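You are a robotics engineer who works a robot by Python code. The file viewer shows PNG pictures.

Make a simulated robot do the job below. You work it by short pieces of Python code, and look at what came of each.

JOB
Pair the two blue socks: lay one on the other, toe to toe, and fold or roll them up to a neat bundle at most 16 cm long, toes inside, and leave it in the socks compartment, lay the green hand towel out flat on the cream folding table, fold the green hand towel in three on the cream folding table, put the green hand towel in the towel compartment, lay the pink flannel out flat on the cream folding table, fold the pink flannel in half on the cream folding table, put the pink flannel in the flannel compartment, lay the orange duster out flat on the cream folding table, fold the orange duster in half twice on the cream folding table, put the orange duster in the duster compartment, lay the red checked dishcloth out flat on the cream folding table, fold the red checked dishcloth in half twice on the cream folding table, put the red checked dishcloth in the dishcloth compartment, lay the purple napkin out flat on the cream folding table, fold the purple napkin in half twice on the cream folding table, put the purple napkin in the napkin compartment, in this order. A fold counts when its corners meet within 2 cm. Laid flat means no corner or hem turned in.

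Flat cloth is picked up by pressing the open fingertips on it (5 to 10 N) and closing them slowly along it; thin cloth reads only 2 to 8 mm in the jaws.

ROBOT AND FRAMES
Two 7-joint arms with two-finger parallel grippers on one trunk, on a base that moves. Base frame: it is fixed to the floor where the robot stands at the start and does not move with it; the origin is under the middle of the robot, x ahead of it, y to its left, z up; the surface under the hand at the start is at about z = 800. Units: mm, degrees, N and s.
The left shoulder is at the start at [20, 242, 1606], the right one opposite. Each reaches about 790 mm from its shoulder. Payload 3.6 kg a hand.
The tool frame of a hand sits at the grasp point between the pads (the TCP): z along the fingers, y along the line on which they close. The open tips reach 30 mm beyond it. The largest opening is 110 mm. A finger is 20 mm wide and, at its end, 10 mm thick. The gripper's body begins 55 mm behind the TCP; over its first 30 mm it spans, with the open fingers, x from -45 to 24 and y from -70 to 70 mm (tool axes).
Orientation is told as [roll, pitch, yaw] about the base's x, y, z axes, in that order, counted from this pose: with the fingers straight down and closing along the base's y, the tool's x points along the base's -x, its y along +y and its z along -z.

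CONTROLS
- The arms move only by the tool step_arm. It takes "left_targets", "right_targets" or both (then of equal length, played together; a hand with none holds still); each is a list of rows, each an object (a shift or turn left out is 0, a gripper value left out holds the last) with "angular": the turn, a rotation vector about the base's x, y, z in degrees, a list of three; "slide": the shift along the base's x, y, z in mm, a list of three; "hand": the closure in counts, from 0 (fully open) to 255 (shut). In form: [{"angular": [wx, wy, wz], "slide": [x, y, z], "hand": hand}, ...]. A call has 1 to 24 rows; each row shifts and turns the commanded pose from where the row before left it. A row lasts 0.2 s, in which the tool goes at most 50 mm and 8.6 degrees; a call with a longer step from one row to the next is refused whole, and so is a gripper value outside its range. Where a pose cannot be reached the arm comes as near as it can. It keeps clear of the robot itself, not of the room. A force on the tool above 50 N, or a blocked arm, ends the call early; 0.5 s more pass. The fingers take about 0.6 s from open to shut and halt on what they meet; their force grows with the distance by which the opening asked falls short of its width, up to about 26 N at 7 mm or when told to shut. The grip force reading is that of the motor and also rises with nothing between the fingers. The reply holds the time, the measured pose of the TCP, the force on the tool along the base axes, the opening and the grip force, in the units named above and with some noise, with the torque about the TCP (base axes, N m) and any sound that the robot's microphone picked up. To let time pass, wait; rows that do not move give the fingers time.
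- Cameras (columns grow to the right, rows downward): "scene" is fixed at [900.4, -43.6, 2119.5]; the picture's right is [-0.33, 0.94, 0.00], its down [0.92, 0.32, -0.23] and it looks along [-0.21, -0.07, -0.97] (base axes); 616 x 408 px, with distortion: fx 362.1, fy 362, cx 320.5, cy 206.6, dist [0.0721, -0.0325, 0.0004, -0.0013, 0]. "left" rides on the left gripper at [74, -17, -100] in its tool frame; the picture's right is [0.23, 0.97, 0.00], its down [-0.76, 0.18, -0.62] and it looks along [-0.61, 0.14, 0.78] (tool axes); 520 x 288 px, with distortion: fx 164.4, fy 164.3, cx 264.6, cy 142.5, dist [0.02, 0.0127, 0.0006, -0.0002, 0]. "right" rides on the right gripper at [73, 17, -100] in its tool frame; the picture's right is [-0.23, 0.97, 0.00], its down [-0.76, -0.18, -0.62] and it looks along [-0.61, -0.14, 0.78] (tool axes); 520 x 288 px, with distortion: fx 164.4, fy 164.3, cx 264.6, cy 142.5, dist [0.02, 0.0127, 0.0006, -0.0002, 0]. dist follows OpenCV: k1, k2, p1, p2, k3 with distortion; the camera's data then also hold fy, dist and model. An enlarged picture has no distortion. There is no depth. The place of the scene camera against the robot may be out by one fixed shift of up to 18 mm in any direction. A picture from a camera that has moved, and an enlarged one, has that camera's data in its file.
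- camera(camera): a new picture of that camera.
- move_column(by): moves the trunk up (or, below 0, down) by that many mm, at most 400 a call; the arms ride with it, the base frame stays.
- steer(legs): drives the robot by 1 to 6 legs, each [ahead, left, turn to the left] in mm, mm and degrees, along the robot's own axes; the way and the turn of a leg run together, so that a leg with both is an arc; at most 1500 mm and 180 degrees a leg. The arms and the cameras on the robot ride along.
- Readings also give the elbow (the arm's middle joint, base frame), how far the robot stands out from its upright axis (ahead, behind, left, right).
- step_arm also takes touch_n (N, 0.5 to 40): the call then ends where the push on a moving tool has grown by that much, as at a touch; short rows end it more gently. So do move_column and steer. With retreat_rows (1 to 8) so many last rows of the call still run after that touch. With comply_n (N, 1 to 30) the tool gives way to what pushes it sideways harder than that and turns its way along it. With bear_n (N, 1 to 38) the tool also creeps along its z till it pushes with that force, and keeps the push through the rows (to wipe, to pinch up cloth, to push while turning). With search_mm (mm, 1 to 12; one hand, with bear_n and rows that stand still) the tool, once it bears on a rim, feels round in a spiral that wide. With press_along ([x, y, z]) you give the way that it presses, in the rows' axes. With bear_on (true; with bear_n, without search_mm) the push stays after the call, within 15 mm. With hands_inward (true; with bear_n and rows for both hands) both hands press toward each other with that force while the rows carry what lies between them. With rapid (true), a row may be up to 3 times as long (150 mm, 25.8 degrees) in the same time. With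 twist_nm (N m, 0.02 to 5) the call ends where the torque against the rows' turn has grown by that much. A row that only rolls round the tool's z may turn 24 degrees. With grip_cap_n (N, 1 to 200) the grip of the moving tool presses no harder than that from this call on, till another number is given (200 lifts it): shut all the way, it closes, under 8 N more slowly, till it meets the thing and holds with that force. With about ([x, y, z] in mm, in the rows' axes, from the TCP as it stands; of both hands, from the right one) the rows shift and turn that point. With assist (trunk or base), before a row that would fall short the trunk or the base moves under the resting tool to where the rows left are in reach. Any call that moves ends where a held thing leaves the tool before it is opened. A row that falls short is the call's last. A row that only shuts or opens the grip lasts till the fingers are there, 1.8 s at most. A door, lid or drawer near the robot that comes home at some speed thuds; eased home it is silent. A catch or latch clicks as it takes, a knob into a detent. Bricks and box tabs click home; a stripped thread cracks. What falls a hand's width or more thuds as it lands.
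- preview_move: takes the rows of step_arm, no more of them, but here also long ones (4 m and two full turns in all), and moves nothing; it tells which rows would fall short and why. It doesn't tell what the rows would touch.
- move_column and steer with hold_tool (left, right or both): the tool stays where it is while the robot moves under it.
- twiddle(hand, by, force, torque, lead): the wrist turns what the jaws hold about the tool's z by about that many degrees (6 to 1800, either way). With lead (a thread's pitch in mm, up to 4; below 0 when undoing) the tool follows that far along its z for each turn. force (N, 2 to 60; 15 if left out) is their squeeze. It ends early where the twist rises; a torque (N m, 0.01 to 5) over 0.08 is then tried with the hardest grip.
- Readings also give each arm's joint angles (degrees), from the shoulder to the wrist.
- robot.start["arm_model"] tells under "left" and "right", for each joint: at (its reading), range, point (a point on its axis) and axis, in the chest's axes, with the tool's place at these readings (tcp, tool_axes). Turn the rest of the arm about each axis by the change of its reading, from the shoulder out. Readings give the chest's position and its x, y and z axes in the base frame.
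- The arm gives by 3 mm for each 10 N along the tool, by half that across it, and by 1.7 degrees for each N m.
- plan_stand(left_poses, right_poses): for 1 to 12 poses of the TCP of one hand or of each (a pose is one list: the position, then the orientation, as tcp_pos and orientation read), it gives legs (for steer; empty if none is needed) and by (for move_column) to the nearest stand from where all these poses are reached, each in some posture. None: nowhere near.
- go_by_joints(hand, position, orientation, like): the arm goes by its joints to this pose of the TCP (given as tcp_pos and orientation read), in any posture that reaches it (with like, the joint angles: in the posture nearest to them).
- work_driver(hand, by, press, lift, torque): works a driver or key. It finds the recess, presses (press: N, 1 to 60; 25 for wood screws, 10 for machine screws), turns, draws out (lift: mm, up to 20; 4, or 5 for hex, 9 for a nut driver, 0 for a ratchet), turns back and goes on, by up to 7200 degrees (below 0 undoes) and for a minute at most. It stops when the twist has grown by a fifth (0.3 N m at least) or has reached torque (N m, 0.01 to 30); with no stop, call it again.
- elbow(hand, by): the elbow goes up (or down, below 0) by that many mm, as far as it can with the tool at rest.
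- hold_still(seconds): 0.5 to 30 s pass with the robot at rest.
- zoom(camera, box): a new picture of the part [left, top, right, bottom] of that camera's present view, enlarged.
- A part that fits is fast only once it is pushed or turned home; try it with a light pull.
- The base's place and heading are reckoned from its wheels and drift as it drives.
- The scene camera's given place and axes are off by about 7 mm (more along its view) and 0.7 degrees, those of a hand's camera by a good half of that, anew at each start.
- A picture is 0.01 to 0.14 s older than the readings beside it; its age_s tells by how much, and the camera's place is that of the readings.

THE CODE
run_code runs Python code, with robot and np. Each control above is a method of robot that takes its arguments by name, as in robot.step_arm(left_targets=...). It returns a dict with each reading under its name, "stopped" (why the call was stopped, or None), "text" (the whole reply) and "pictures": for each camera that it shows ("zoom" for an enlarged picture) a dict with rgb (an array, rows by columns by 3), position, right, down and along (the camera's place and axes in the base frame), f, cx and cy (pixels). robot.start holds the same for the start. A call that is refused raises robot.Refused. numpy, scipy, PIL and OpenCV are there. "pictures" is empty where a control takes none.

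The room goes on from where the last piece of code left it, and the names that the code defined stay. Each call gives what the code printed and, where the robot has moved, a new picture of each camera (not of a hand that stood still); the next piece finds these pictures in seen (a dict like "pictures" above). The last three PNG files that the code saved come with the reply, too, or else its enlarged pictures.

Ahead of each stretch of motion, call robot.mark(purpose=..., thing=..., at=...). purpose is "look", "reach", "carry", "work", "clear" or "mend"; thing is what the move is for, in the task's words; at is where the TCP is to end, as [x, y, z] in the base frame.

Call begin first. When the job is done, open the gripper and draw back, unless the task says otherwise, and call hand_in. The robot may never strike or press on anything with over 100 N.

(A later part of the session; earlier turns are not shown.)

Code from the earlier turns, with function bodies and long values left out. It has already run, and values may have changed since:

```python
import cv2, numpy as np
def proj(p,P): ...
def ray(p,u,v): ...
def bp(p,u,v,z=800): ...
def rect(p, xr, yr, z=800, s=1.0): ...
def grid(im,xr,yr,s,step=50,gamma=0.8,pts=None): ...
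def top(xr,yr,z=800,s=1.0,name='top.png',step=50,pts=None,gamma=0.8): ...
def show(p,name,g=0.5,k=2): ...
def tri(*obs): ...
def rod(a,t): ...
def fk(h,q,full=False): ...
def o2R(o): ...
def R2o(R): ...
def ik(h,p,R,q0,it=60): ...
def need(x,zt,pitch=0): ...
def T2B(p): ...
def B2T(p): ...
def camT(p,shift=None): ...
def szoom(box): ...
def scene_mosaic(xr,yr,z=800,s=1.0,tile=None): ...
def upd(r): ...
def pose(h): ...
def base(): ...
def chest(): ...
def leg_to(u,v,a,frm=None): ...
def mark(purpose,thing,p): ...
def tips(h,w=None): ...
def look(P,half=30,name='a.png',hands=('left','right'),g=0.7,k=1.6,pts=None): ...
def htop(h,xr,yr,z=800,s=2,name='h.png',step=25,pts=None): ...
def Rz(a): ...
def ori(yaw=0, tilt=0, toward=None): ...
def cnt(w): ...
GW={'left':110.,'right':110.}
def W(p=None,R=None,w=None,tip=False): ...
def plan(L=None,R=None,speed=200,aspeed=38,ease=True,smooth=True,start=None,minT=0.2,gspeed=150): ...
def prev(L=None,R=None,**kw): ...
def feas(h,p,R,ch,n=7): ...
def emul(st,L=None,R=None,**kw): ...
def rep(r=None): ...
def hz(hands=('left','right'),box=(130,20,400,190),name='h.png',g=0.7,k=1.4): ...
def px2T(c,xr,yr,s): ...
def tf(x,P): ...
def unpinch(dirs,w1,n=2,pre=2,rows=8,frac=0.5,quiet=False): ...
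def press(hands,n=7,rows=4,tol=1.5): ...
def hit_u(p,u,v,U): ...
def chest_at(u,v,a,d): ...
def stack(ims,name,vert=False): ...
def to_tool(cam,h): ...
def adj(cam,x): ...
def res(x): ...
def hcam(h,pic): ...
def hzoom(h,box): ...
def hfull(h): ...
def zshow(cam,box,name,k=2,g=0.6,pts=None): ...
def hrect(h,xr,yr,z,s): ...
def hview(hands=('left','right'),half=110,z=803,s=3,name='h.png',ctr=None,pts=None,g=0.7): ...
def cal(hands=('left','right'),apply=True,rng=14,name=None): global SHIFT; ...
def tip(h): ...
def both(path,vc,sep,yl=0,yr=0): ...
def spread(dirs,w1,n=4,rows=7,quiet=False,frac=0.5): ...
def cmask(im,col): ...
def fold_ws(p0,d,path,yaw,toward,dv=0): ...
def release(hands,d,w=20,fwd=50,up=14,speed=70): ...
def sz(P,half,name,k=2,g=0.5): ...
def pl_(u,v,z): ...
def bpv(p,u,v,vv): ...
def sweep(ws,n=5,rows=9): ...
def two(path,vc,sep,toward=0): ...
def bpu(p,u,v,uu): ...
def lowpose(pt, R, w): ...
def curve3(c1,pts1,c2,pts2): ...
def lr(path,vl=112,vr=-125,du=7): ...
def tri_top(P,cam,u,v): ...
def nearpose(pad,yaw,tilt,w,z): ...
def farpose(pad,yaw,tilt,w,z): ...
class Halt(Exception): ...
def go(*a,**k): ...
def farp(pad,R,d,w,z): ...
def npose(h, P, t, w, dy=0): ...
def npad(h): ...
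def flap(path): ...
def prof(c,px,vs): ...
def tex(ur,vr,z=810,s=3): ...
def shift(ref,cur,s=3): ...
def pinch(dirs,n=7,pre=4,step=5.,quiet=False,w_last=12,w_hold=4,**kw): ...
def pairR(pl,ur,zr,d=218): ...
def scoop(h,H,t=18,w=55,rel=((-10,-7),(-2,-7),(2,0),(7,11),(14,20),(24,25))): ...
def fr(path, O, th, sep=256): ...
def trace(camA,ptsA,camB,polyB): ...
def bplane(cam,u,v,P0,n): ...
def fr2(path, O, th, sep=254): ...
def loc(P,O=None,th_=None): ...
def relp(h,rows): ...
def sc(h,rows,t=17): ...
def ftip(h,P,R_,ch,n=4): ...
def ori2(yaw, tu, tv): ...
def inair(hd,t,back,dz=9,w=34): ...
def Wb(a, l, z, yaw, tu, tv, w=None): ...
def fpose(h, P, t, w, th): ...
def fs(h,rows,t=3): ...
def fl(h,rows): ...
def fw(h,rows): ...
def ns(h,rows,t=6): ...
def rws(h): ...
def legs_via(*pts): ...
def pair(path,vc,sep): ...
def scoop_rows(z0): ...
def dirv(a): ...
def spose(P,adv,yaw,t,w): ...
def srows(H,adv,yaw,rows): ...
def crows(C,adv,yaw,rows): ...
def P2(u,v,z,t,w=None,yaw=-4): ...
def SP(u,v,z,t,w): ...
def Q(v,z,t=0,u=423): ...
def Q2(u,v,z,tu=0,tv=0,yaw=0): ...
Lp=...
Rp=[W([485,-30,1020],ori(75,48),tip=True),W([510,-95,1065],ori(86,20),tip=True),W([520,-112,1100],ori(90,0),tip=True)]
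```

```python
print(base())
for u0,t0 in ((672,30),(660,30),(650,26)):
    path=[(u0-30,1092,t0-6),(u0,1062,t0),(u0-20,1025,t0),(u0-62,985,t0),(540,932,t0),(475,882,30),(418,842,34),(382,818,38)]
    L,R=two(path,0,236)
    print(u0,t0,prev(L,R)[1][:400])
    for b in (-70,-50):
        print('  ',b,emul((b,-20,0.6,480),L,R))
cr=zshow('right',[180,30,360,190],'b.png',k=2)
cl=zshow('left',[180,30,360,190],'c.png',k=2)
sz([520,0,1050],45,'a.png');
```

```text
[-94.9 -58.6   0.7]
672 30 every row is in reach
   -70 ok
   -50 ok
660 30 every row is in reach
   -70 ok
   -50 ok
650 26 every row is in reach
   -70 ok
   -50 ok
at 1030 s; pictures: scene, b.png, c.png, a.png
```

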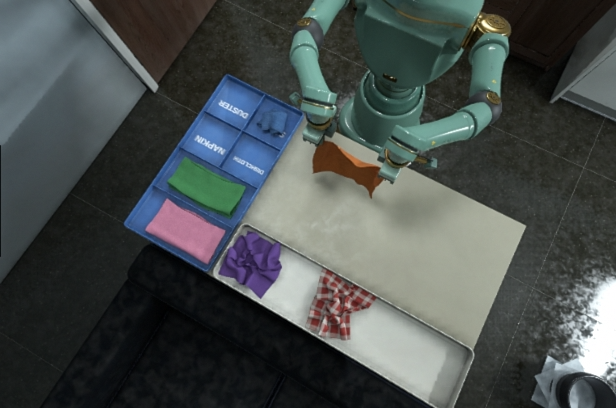

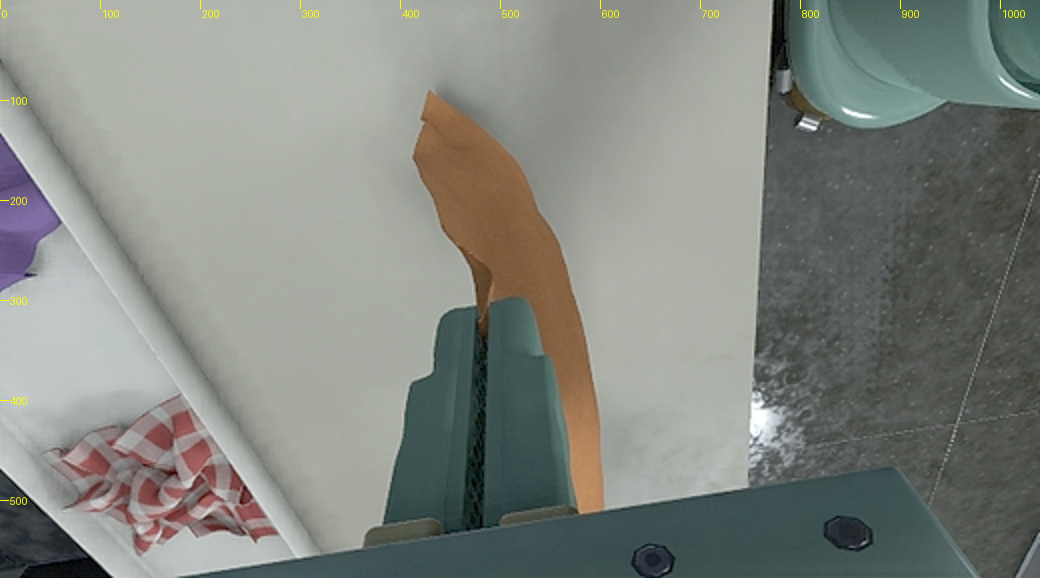

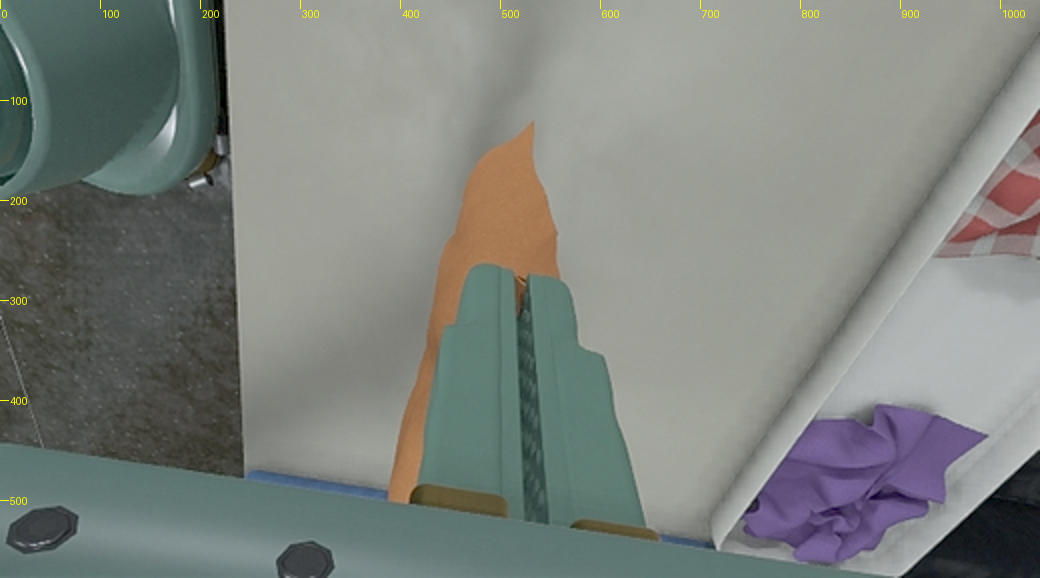

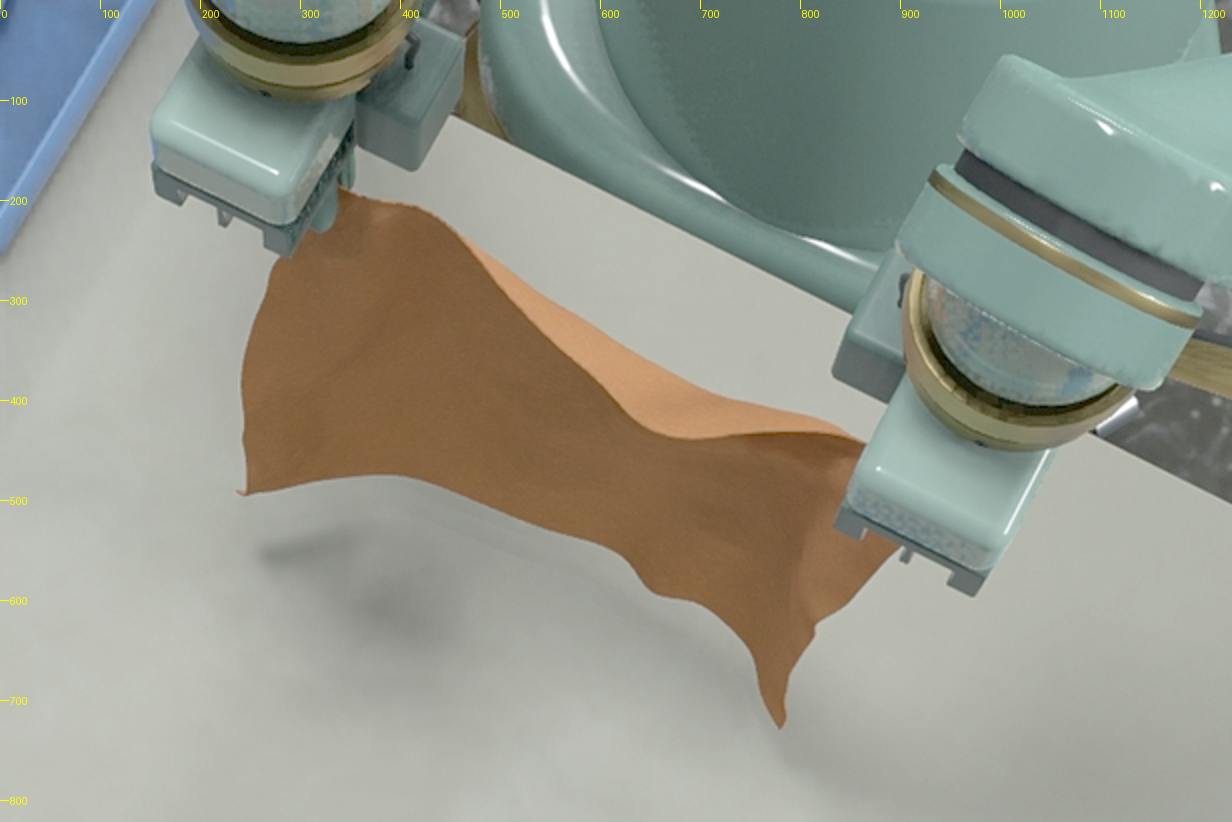

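```python
mark('carry','orange duster',[660,119,1110])
GW['left']=GW['right']=0
L,R=two([(600,1098,14),(675,1085,28)],0,238)
try: go(L,R,speed=110)
except Halt as ex: print('halt',ex)
cr=zshow('right',[130,0,400,190],'b.png',k=1.5)
cl=zshow('left',[130,0,400,190],'c.png',k=1.5)
cs=sz([670,0,1000],50,'a.png');
```

```text
Traceback (most recent call last):
  File "code471", line 4, in <module>
    try: go(L,R,speed=110)
         ~~^^^^^^^^^^^^^^^
  File "code160", line 4, in go
    r=_go(*a,**k)
  File "code11", line 66, in go
    if 'every row is in reach' not in t or 'short' in t: raise RuntimeError('not moved: '+t)
                                                         ^^^^^^^^^^^^^^^^^^^^^^^^^^^^^^^^^^^
RuntimeError: not moved: right hand would fall short: row 6, 7 (row 6: the arm is stretched; short by 21.0 mm and 4.0 degrees; no clear posture reaches the last pose from here; it does with the base 100.0 mm ahead and 0.0 to the left; it does with the tool turned by [-5.0, -30.0, 0.0] degrees about the base axes; with assist the robot looks for a place from which the rows are in reach)
at 1030 s; pictures: scene
```

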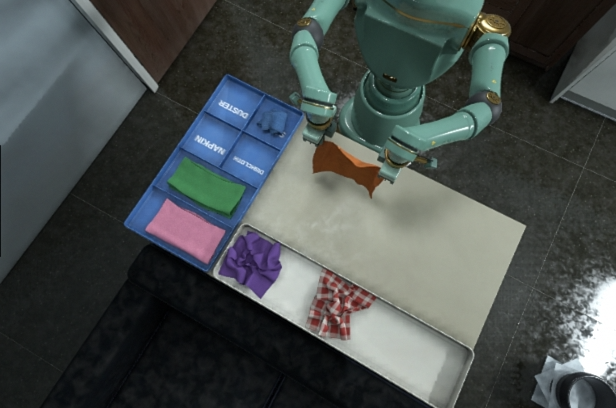

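```python
path=[(640,1092,20),(672,1066,26),(652,1025,26),(610,985,26),(540,932,27),(475,882,30),(418,842,33),(382,818,36)]
L,R=two(path,0,238)
relL=[npose('left',[382+a,119,818+b],t,w) for a,b,t,w in ((0,-1,36,16),(-5,4,34,22),(-12,17,30,26),(-23,46,20,40))]
relR=[npose('right',[382+a,-119,818+b],t,w) for a,b,t,w in ((0,-1,36,16),(-5,4,34,22),(-12,17,30,26),(-23,46,20,40))]
th=0.;e=dirv(0);n=dirv(90);HH={'left':np.array([630,117,0.]),'right':np.array([630,-117,0.])}
sc=[(-8,850,56,4),(-5,802,56,7),(21,823,40,7)]
for b in ((-50,0),(-35,0),(-20,0),(-35,-50),(-20,-50)):
    print(b,emul((*b,0.6,480),L+relL,R+relR),'||',emul((*b,0.6,480),fs('left',sc),fs('right',sc)))
```

```text
(-50, 0) ok || left hand would fall short: row 9 (row 9: the arm is stretched; short by 11.0 mm and 1.0 degrees; another posture of the arm reach
(-35, 0) ok || ok
(-20, 0) ok || ok
(-35, -50) left hand would fall short: row 16 (row 16: joint 4 at its end (1 is at the shoulder); short by 22.0 mm and 5.0 degrees; another p || ok
(-20, -50) left hand would fall short: row 14, 15 (row 14: joint 4 at its end (1 is at the shoulder); short by 5.0 mm and 0.0 degrees; anothe || ok
at 1030 s; pictures: scene
```

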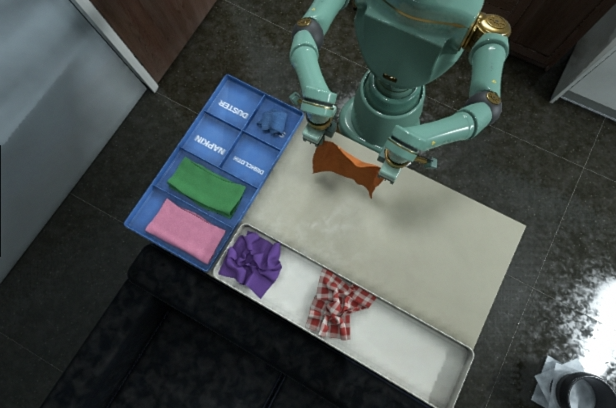

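```python
mark('carry','orange duster',[660,62,1110])
r=upd(robot.steer(legs=[leg_to(-35,-58,0.6,frm=base())]))
VC=-57
L,R=two([(640,1092,18),(672,1080,27)],VC,238)
L[0][0][1]+=25;R[0][0][1]+=29
try: go(L,R,speed=110)
except Halt as ex: print('halt',ex)
cr=zshow('right',[130,0,400,190],'b.png',k=1.5)
cl=zshow('left',[130,0,400,190],'c.png',k=1.5)
cs=sz([670,VC,1000],50,'a.png');
```

```text
L [ 656.9   62.2 1106.8] [ 27.1   0.2 -89.9] w 1.6 gf 25.6 F [-0.2 -0.6  0.6] elb [ 361.  239. 1169.] q [ 108   14  -70   61  103 -113  -11]
R [ 658.6 -176.9 1108.1] [-27.   -0.2  89.9] w 1.9 gf 26.0 F [-0.3  0.1 -0.7] elb [ 374. -346. 1151.] q [ 104   14  -61   62   99 -120   -8]
t 1034.0 base [-36.6 -58.9   0.4] chest [  42.8  -55.8 1129.3] bow 11.8 [-242.0, 521.0]
at 1035 s; pictures: scene, right, left, b.png, c.png, a.png
```

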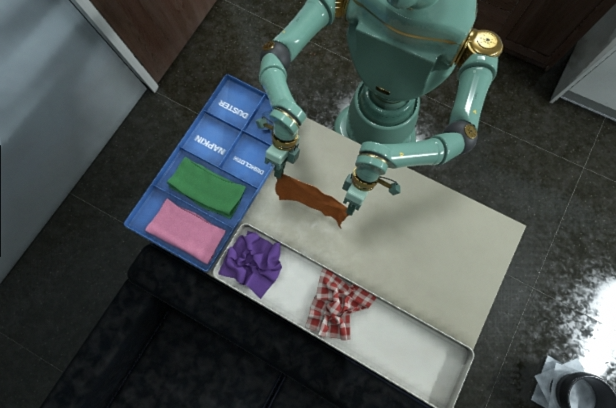

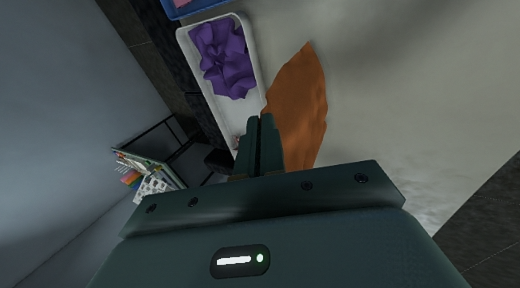

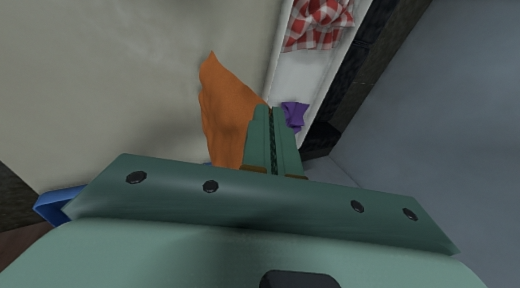

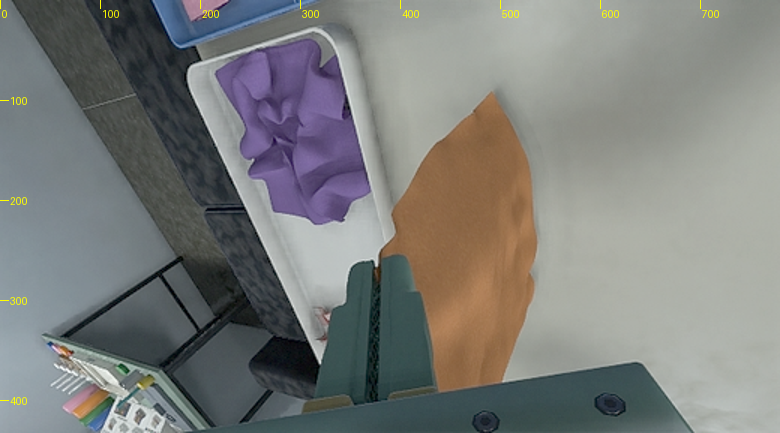

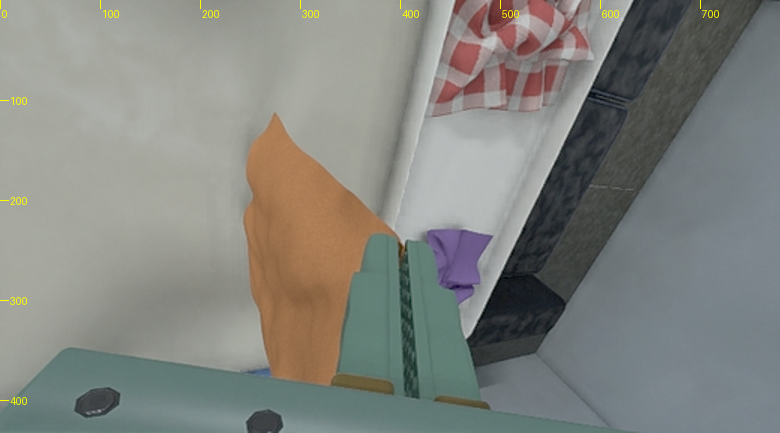

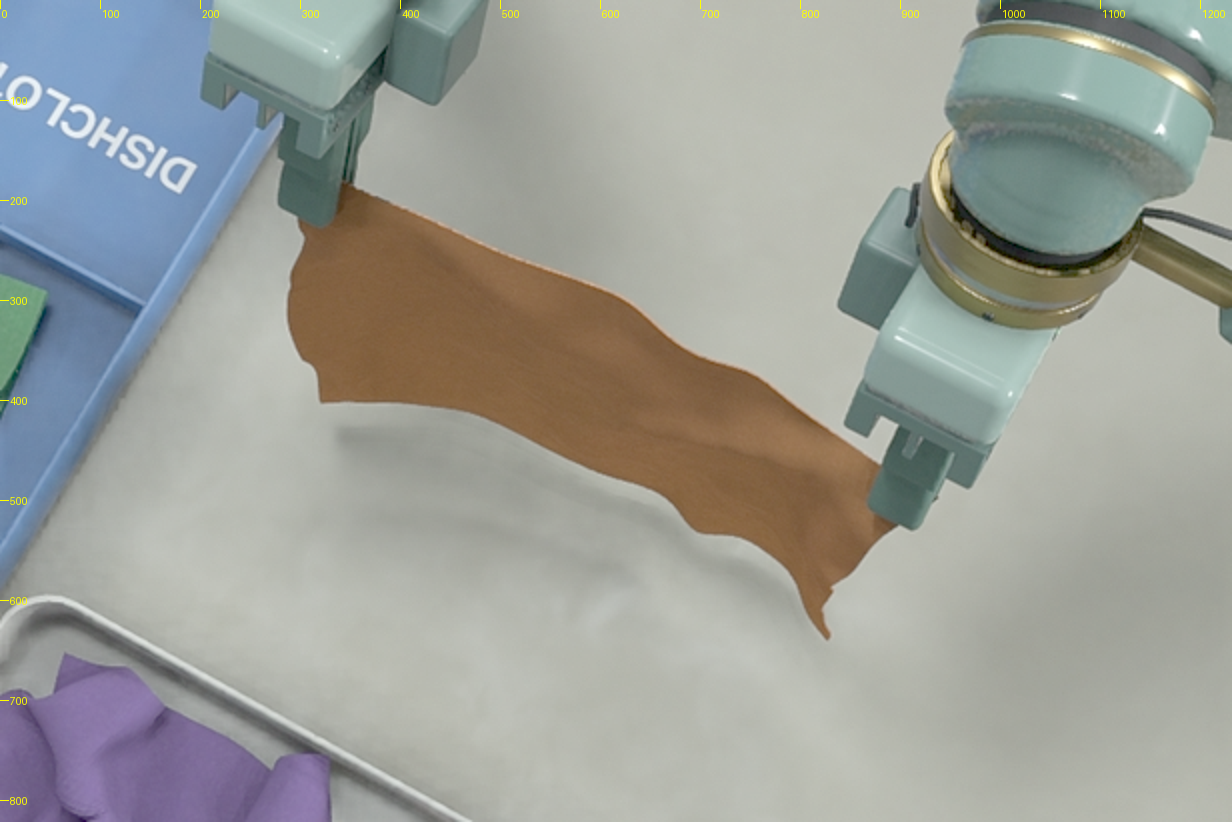

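```python
mark('work','orange duster',[400,64,868])
L,R=two([(668,1052,27),(648,1020,26),(606,982,26),(540,932,27),(475,882,30),(420,843,32)],VC,242)
try: go(L,R,speed=140)
except Halt as ex: print('halt',ex)
top((320,720),(-260,160),802,2.2,'a.png')
cr=zshow('right',[130,0,450,190],'b.png',k=1.5)
cl=zshow('left',[80,0,400,190],'c.png',k=1.5)
```

```text
L [405.6  66.5 867.2] [ 32.    0.  -90.2] w 1.6 gf 26.2 F [ 0.7 -0.1 -0.8] elb [ 305.  357. 1033.] q [  81   38  -91  134   75 -116   42]
R [ 403.5 -177.9  869.8] [-31.6   0.4  90. ] w 1.9 gf 26.3 F [0.4 0.4 0. ] elb [ 298. -464. 1000.] q [  72   38  -82  135   78 -124   42]
t 1038.8 base [-36.6 -58.9   0.4] chest [  42.4  -55.7 1129.8] bow 11.8 [-242.0, 521.0]
at 1039 s; pictures: scene, right, left, a.png, b.png, c.png
```

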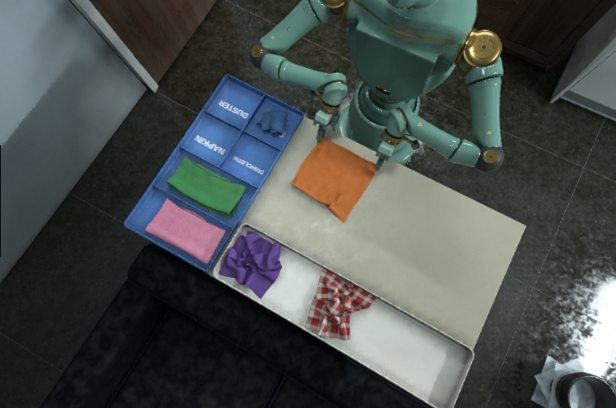

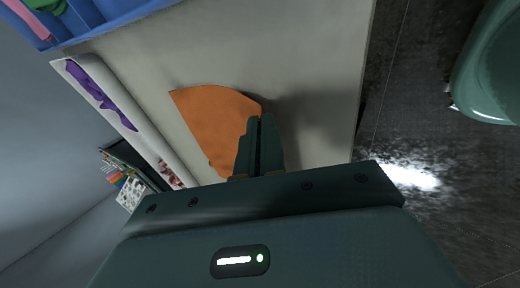

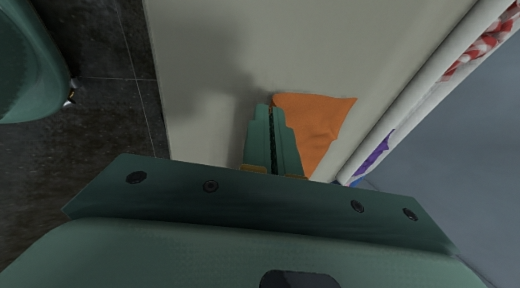

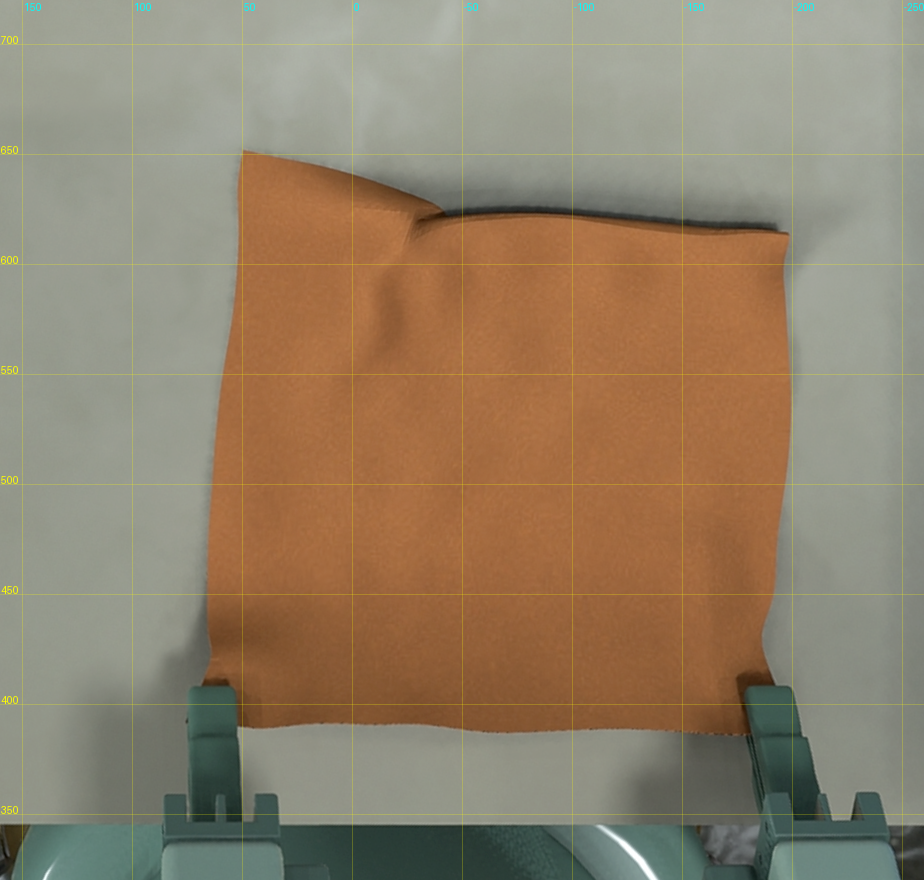

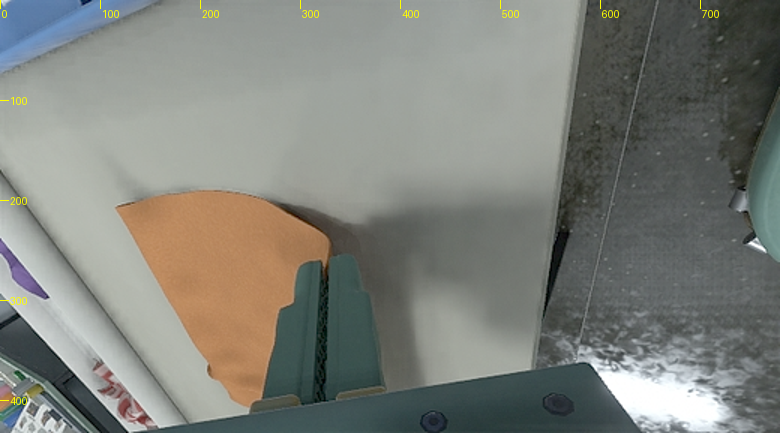

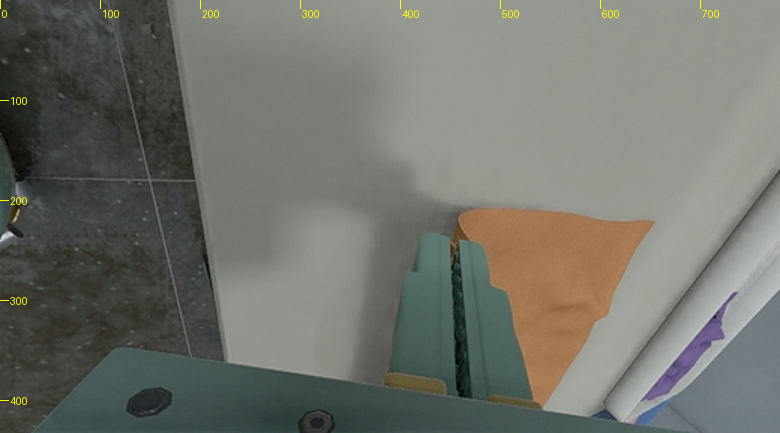

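```python
cs=sz([625,-90,805],24,'a.png',k=2,g=0.5)
cr=zshow('right',[150,70,270,190],'b.png',k=2)
cl=zshow('left',[290,80,380,190],'c.png',k=2)
```

```text
at 1039 s; pictures: a.png, b.png, c.png
```

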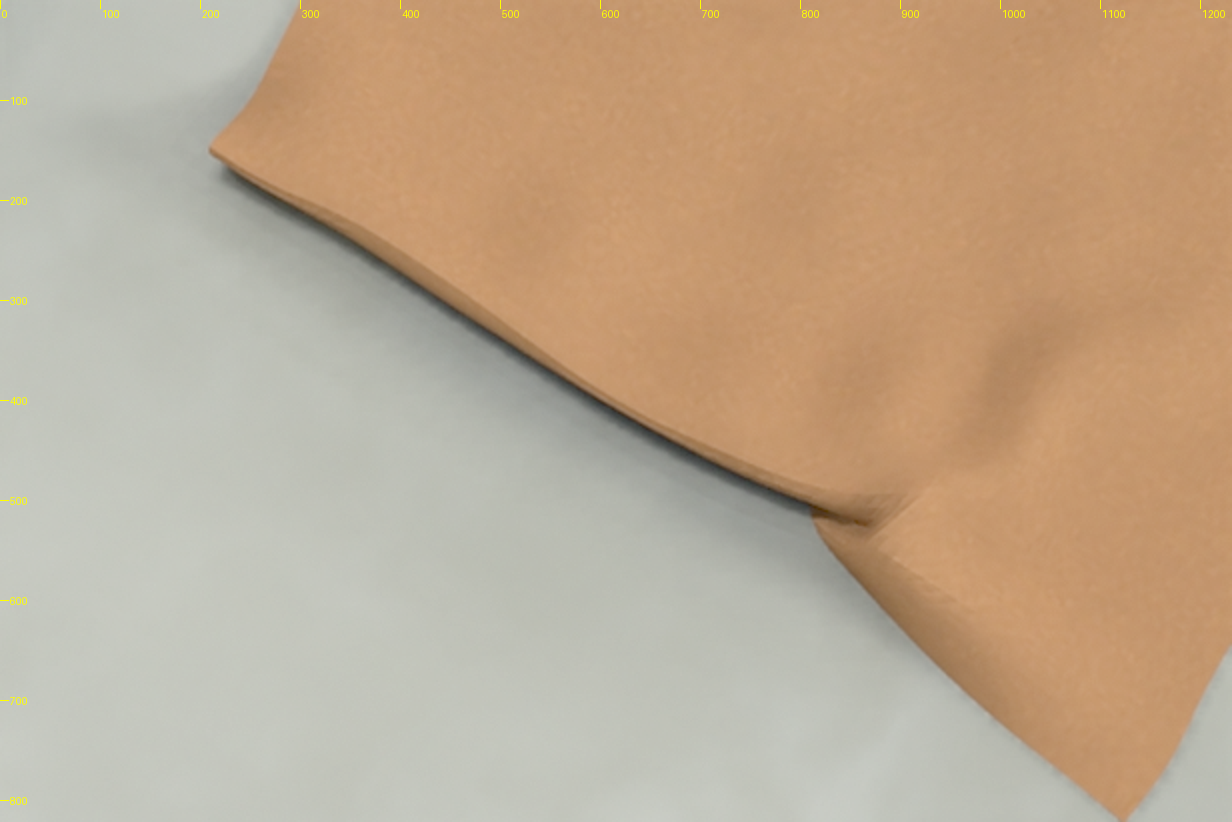

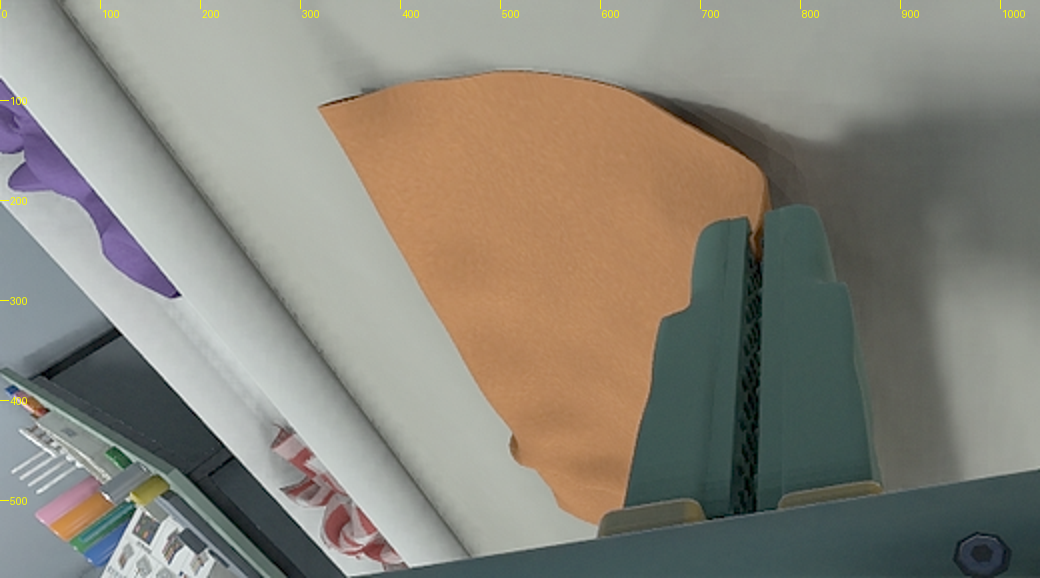

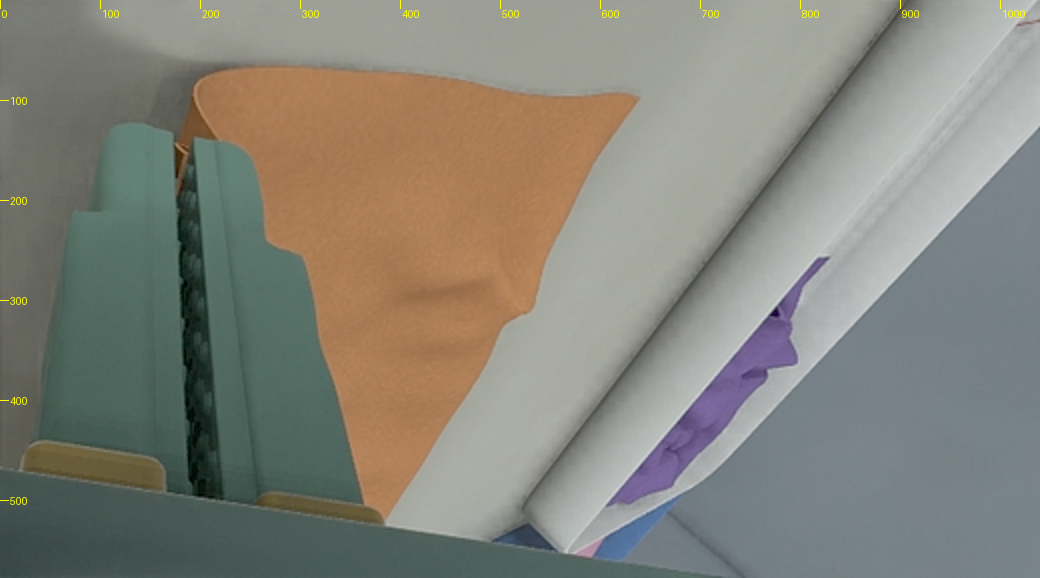

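```python
mark('mend','orange duster',[690,64,1100])
L,R=two([(470,895,30),(535,965,28),(610,1030,27),(668,1064,29),(700,1070,31)],VC,242)
try: go(L,R,speed=160)
except Halt as ex: print('halt',ex)
cr=zshow('right',[130,0,400,190],'b.png',k=1.5)
cl=zshow('left',[130,0,400,190],'c.png',k=1.5)
cs=sz([690,VC,900],45,'a.png');
```

```text
L [ 683.5   62.1 1096.4] [ 31.   -0.2 -90.1] w 1.6 gf 25.5 F [0.3 0.1 0.6] elb [ 366.  228. 1162.] q [ 106   12  -68   56   94 -106  -17]
R [ 686.8 -177.6 1094.7] [-31.3  -0.2  90.2] w 1.9 gf 26.1 F [-0.4 -0.2 -0.3] elb [ 373. -336. 1140.] q [ 102   12  -59   58   88 -111  -16]
t 1041.8 base [-36.6 -58.9   0.4] chest [  42.9  -55.7 1129.1] bow 11.8 [-242.0, 521.0]
at 1044 s; pictures: scene, right, left, b.png, c.png, a.png
```

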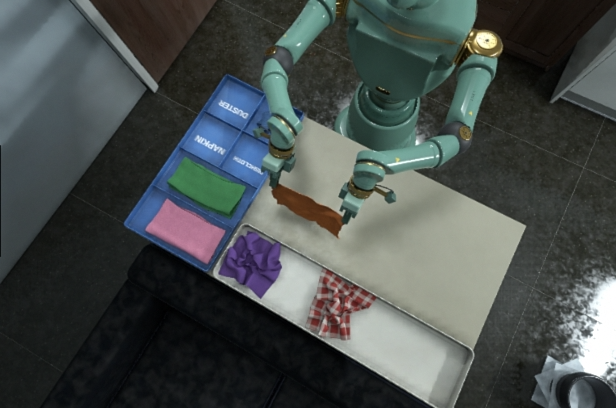

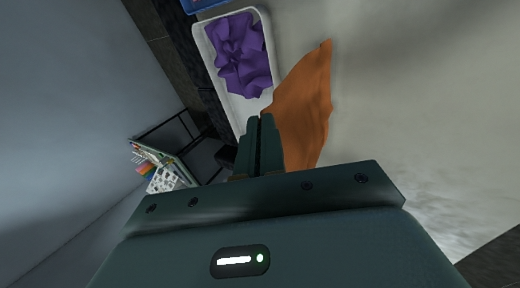

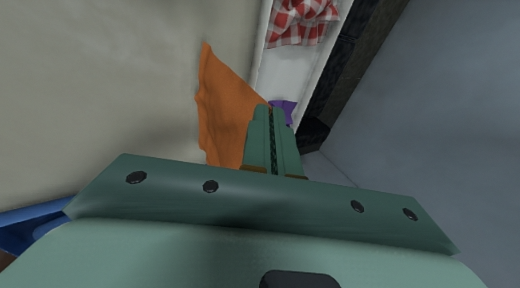

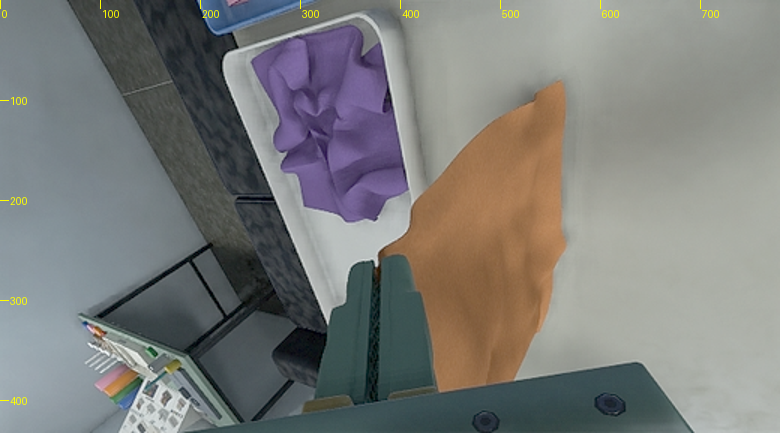

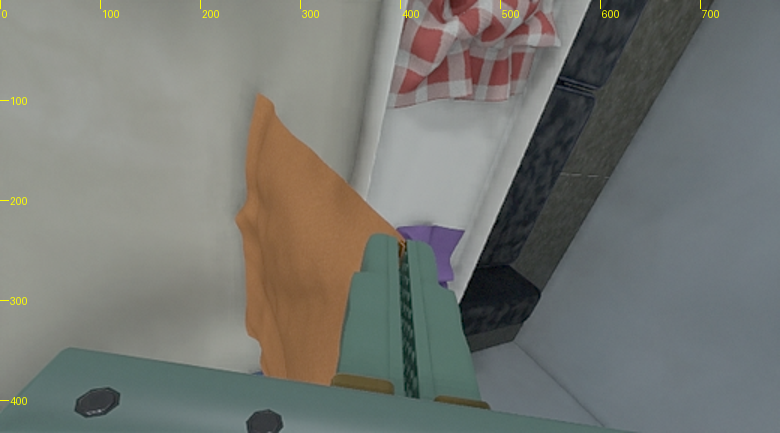

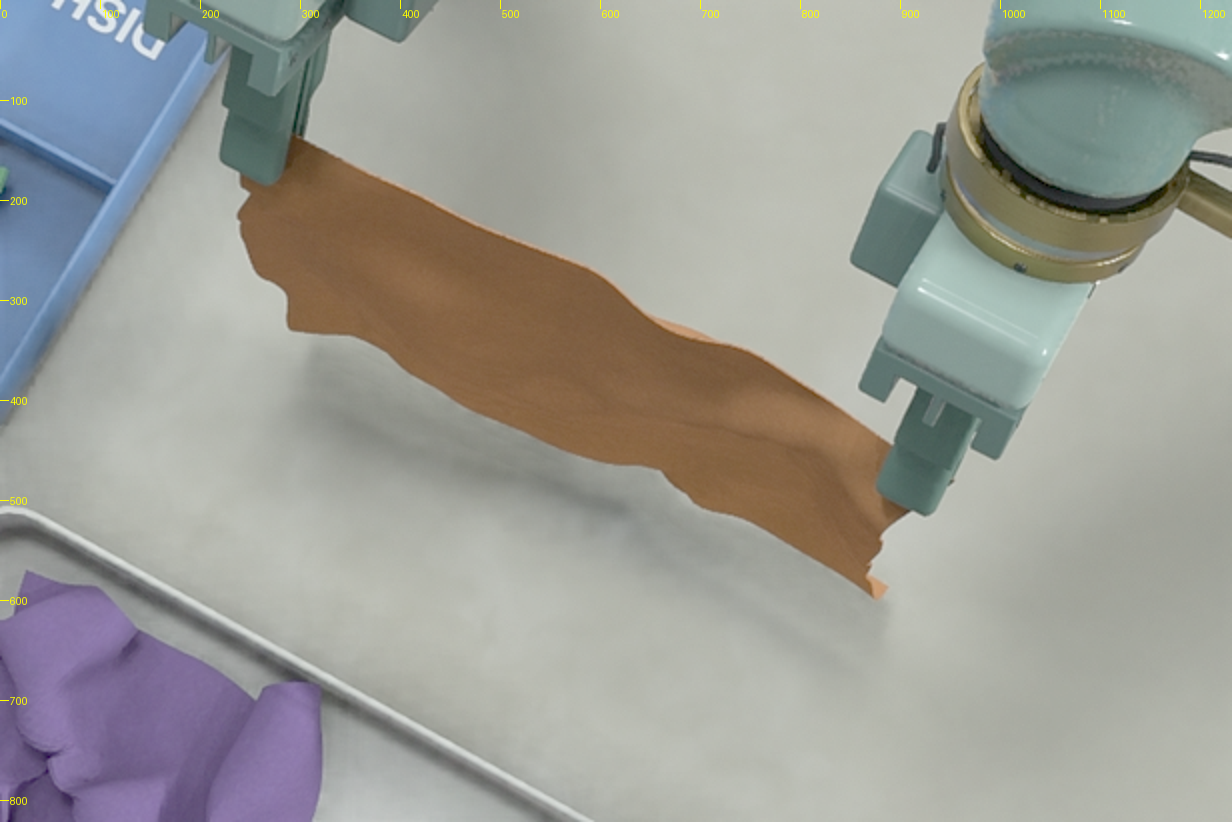

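```python
print(tri((cs,880,596),(cl,258,93)),tri((cs,290,330),(cr,560,80)))
print(tri((cs,660,468),(cl,236,218)))
print(tri((cl,236,218),(cr,565,243)),tri((cl,247,330),(cr,565,243)),tri((cl,236,218),(cr,541,328)))
print(tip('left'),tip('right'))
```

```text
(array([704.3,  69.4, 875.3]), array([7.6, 7.6])) (array([ 701.4, -196.6,  806.1]), array([8., 8.]))
(array([695.9, -34.3, 841.7]), array([5.3, 5.3]))
(array([696.1, -47. , 807. ]), array([11.4, 11.4])) (array([ 678.4, -103.8,  905.8]), array([12.2, 12.2])) (array([686.5,  -5.8, 889.5]), array([1., 1.]))
[ 698.9   62.  1070.7] [ 702.4 -177.5 1069.1]
at 1044 s; pictures: none, as the robot has not moved
```

```python
cr=zshow('right',[250,20,370,180],'b.png',k=2)
cl=zshow('left',[170,20,290,180],'c.png',k=2)
cs=sz([690,VC,900],45,'a.png');
```

```text
at 1044 s; pictures: b.png, c.png, a.png
```

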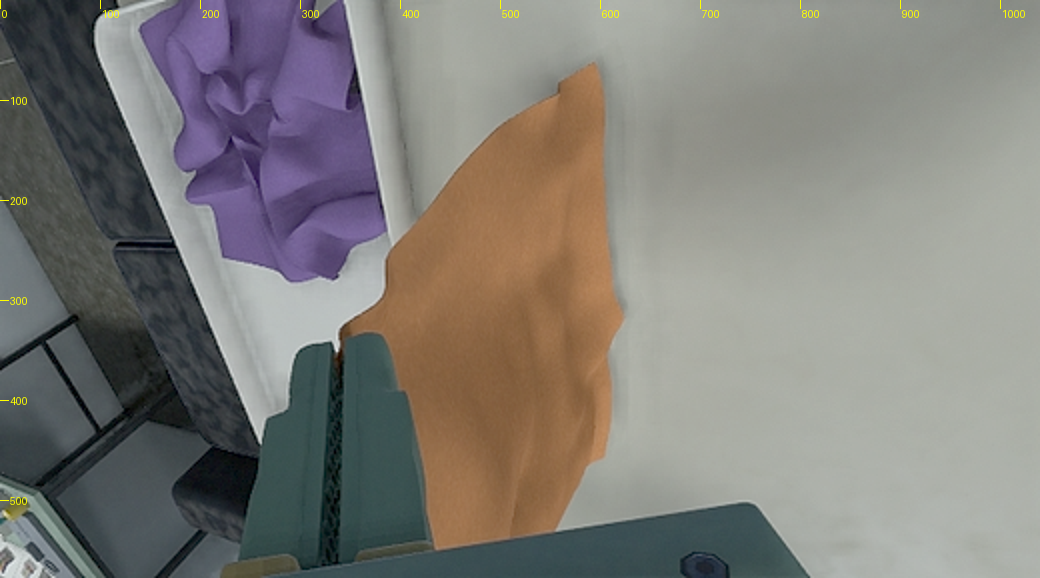

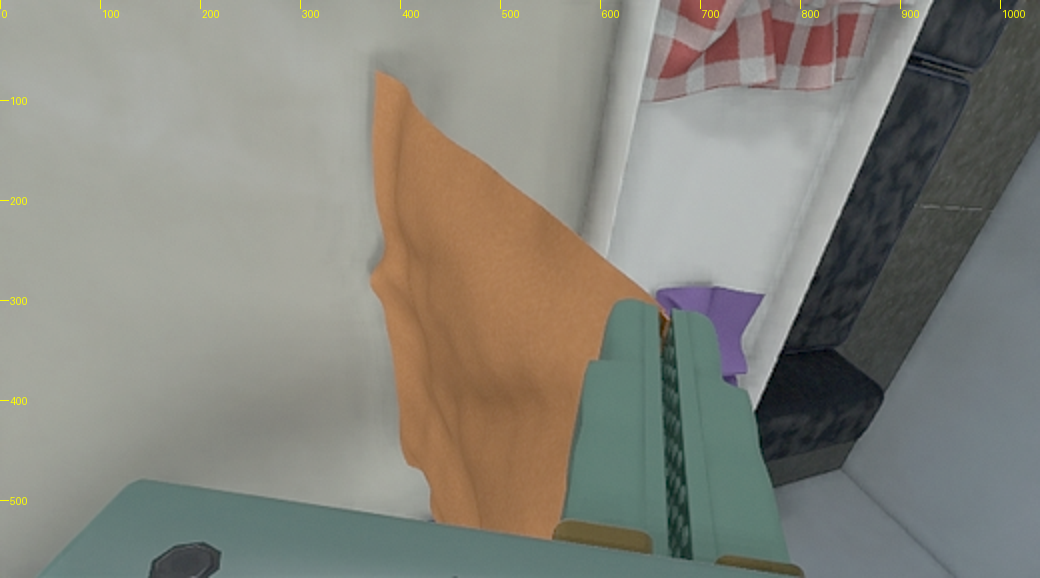

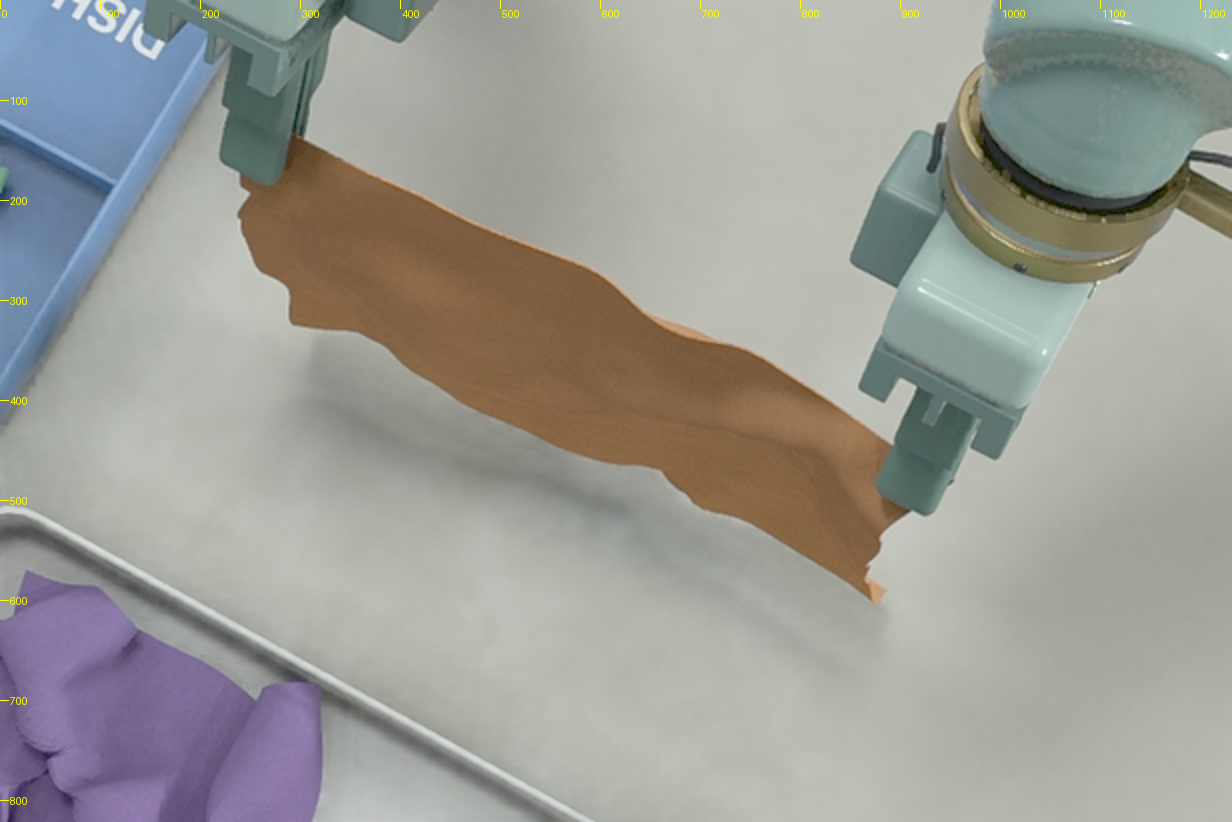

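```python
print(tri((cs,877,602),(cl,377,70)),tri((cs,291,324),(cr,596,63)))
print(tri((cl,371,280),(cr,623,318)),tri((cl,407,463),(cr,623,318)),tri((cl,371,280),(cr,604,457)),tri((cl,407,463),(cr,604,457)))
for z in (815,825,835):
    print(z,[bp(cs,*p,z).round(0) for p in ((291,324),(360,332),(470,408),(600,460),(662,470),(700,507),(750,523),(877,602))])
    print(z,[bp(cl,*p,z).round(0) for p in ((377,70),(385,250),(371,280),(407,463))],[bp(cr,*p,z).round(0) for p in ((596,63),(608,250),(623,318),(604,457))])
```

```text
(array([694.9,  62.5, 814.4]), array([1.6, 1.6])) (array([ 706.1, -196.5,  826.1]), array([2.7, 2.7]))
(array([688.8, -48.5, 811. ]), array([0.8, 0.8])) (array([ 675.5, -106.2,  911.3]), array([6.2, 6.2])) (array([675.6,  -5.9, 894.8]), array([3.6, 3.6])) (array([667.7, -62.8, 957.9]), array([2.8, 2.8]))
815 [array([ 706., -201.,  815.]), array([ 696., -175.,  815.]), array([ 702., -120.,  815.]), array([696., -64., 815.]), array([688., -40., 815.]), array([694., -19., 815.]), array([690.,   2., 815.]), array([694.,  61., 815.])]
815 [array([695.,  64., 815.]), array([696., -28., 815.]), array([687., -46., 815.]), array([ 705., -198.,  815.])] [array([ 707., -193.,  815.]), array([699., -95., 815.]), array([689., -51., 815.]), array([697.,  68., 815.])]
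825 [array([ 708., -199.,  825.]), array([ 698., -173.,  825.]), array([ 704., -118.,  825.]), array([698., -62., 825.]), array([690., -39., 825.]), array([696., -18., 825.]), array([692.,   2., 825.]), array([696.,  61., 825.])]
825 [array([693.,  66., 825.]), array([694., -23., 825.]), array([685., -41., 825.]), array([ 703., -189.,  825.])] [array([ 704., -194.,  825.]), array([ 697., -100.,  825.]), array([687., -57., 825.]), array([695.,  59., 825.])]
835 [array([ 709., -196.,  835.]), array([ 699., -171.,  835.]), array([ 705., -117.,  835.]), array([699., -61., 835.]), array([691., -38., 835.]), array([697., -17., 835.]), array([693.,   3., 835.]), array([698.,  61., 835.])]
835 [array([691.,  68., 835.]), array([691., -19., 835.]), array([683., -36., 835.]), array([ 701., -179.,  835.])] [array([ 702., -196.,  835.]), array([ 694., -104.,  835.]), array([685., -62., 835.]), array([693.,  50., 835.])]
at 1044 s; pictures: none, as the robot has not moved
```

```python
mark('work','orange duster',[600,64,1065])
L,R=two([(684,1057,30),(655,1049,29),(615,1040,27)],VC,242)
for w in R: w[0][2]-=2
try: go(L,R,speed=100)
except Halt as ex: print('halt',ex)
cr=zshow('right',[200,20,380,180],'b.png',k=2)
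cl=zshow('left',[170,20,340,180],'c.png',k=2)
cs=sz([650,VC,850],40,'a.png');
```

```text
L [ 602.    65.7 1067.2] [ 27.2   0.1 -90. ] w 1.6 gf 26.1 F [-0.8  0.2 -0.9] elb [ 353.  287. 1143.] q [ 104   23  -72   84  105 -116    4]
R [ 597.5 -179.8 1064.2] [-27.1   0.1  90. ] w 1.9 gf 25.9 F [-0.1 -1.4 -0.3] elb [ 360. -397. 1120.] q [  98   24  -64   87  104 -124    8]
t 1046.4 base [-36.6 -58.9   0.4] chest [  42.9  -55.7 1129.1] bow 11.8 [-242.0, 521.0]
at 1047 s; pictures: scene, right, left, b.png, c.png, a.png
```

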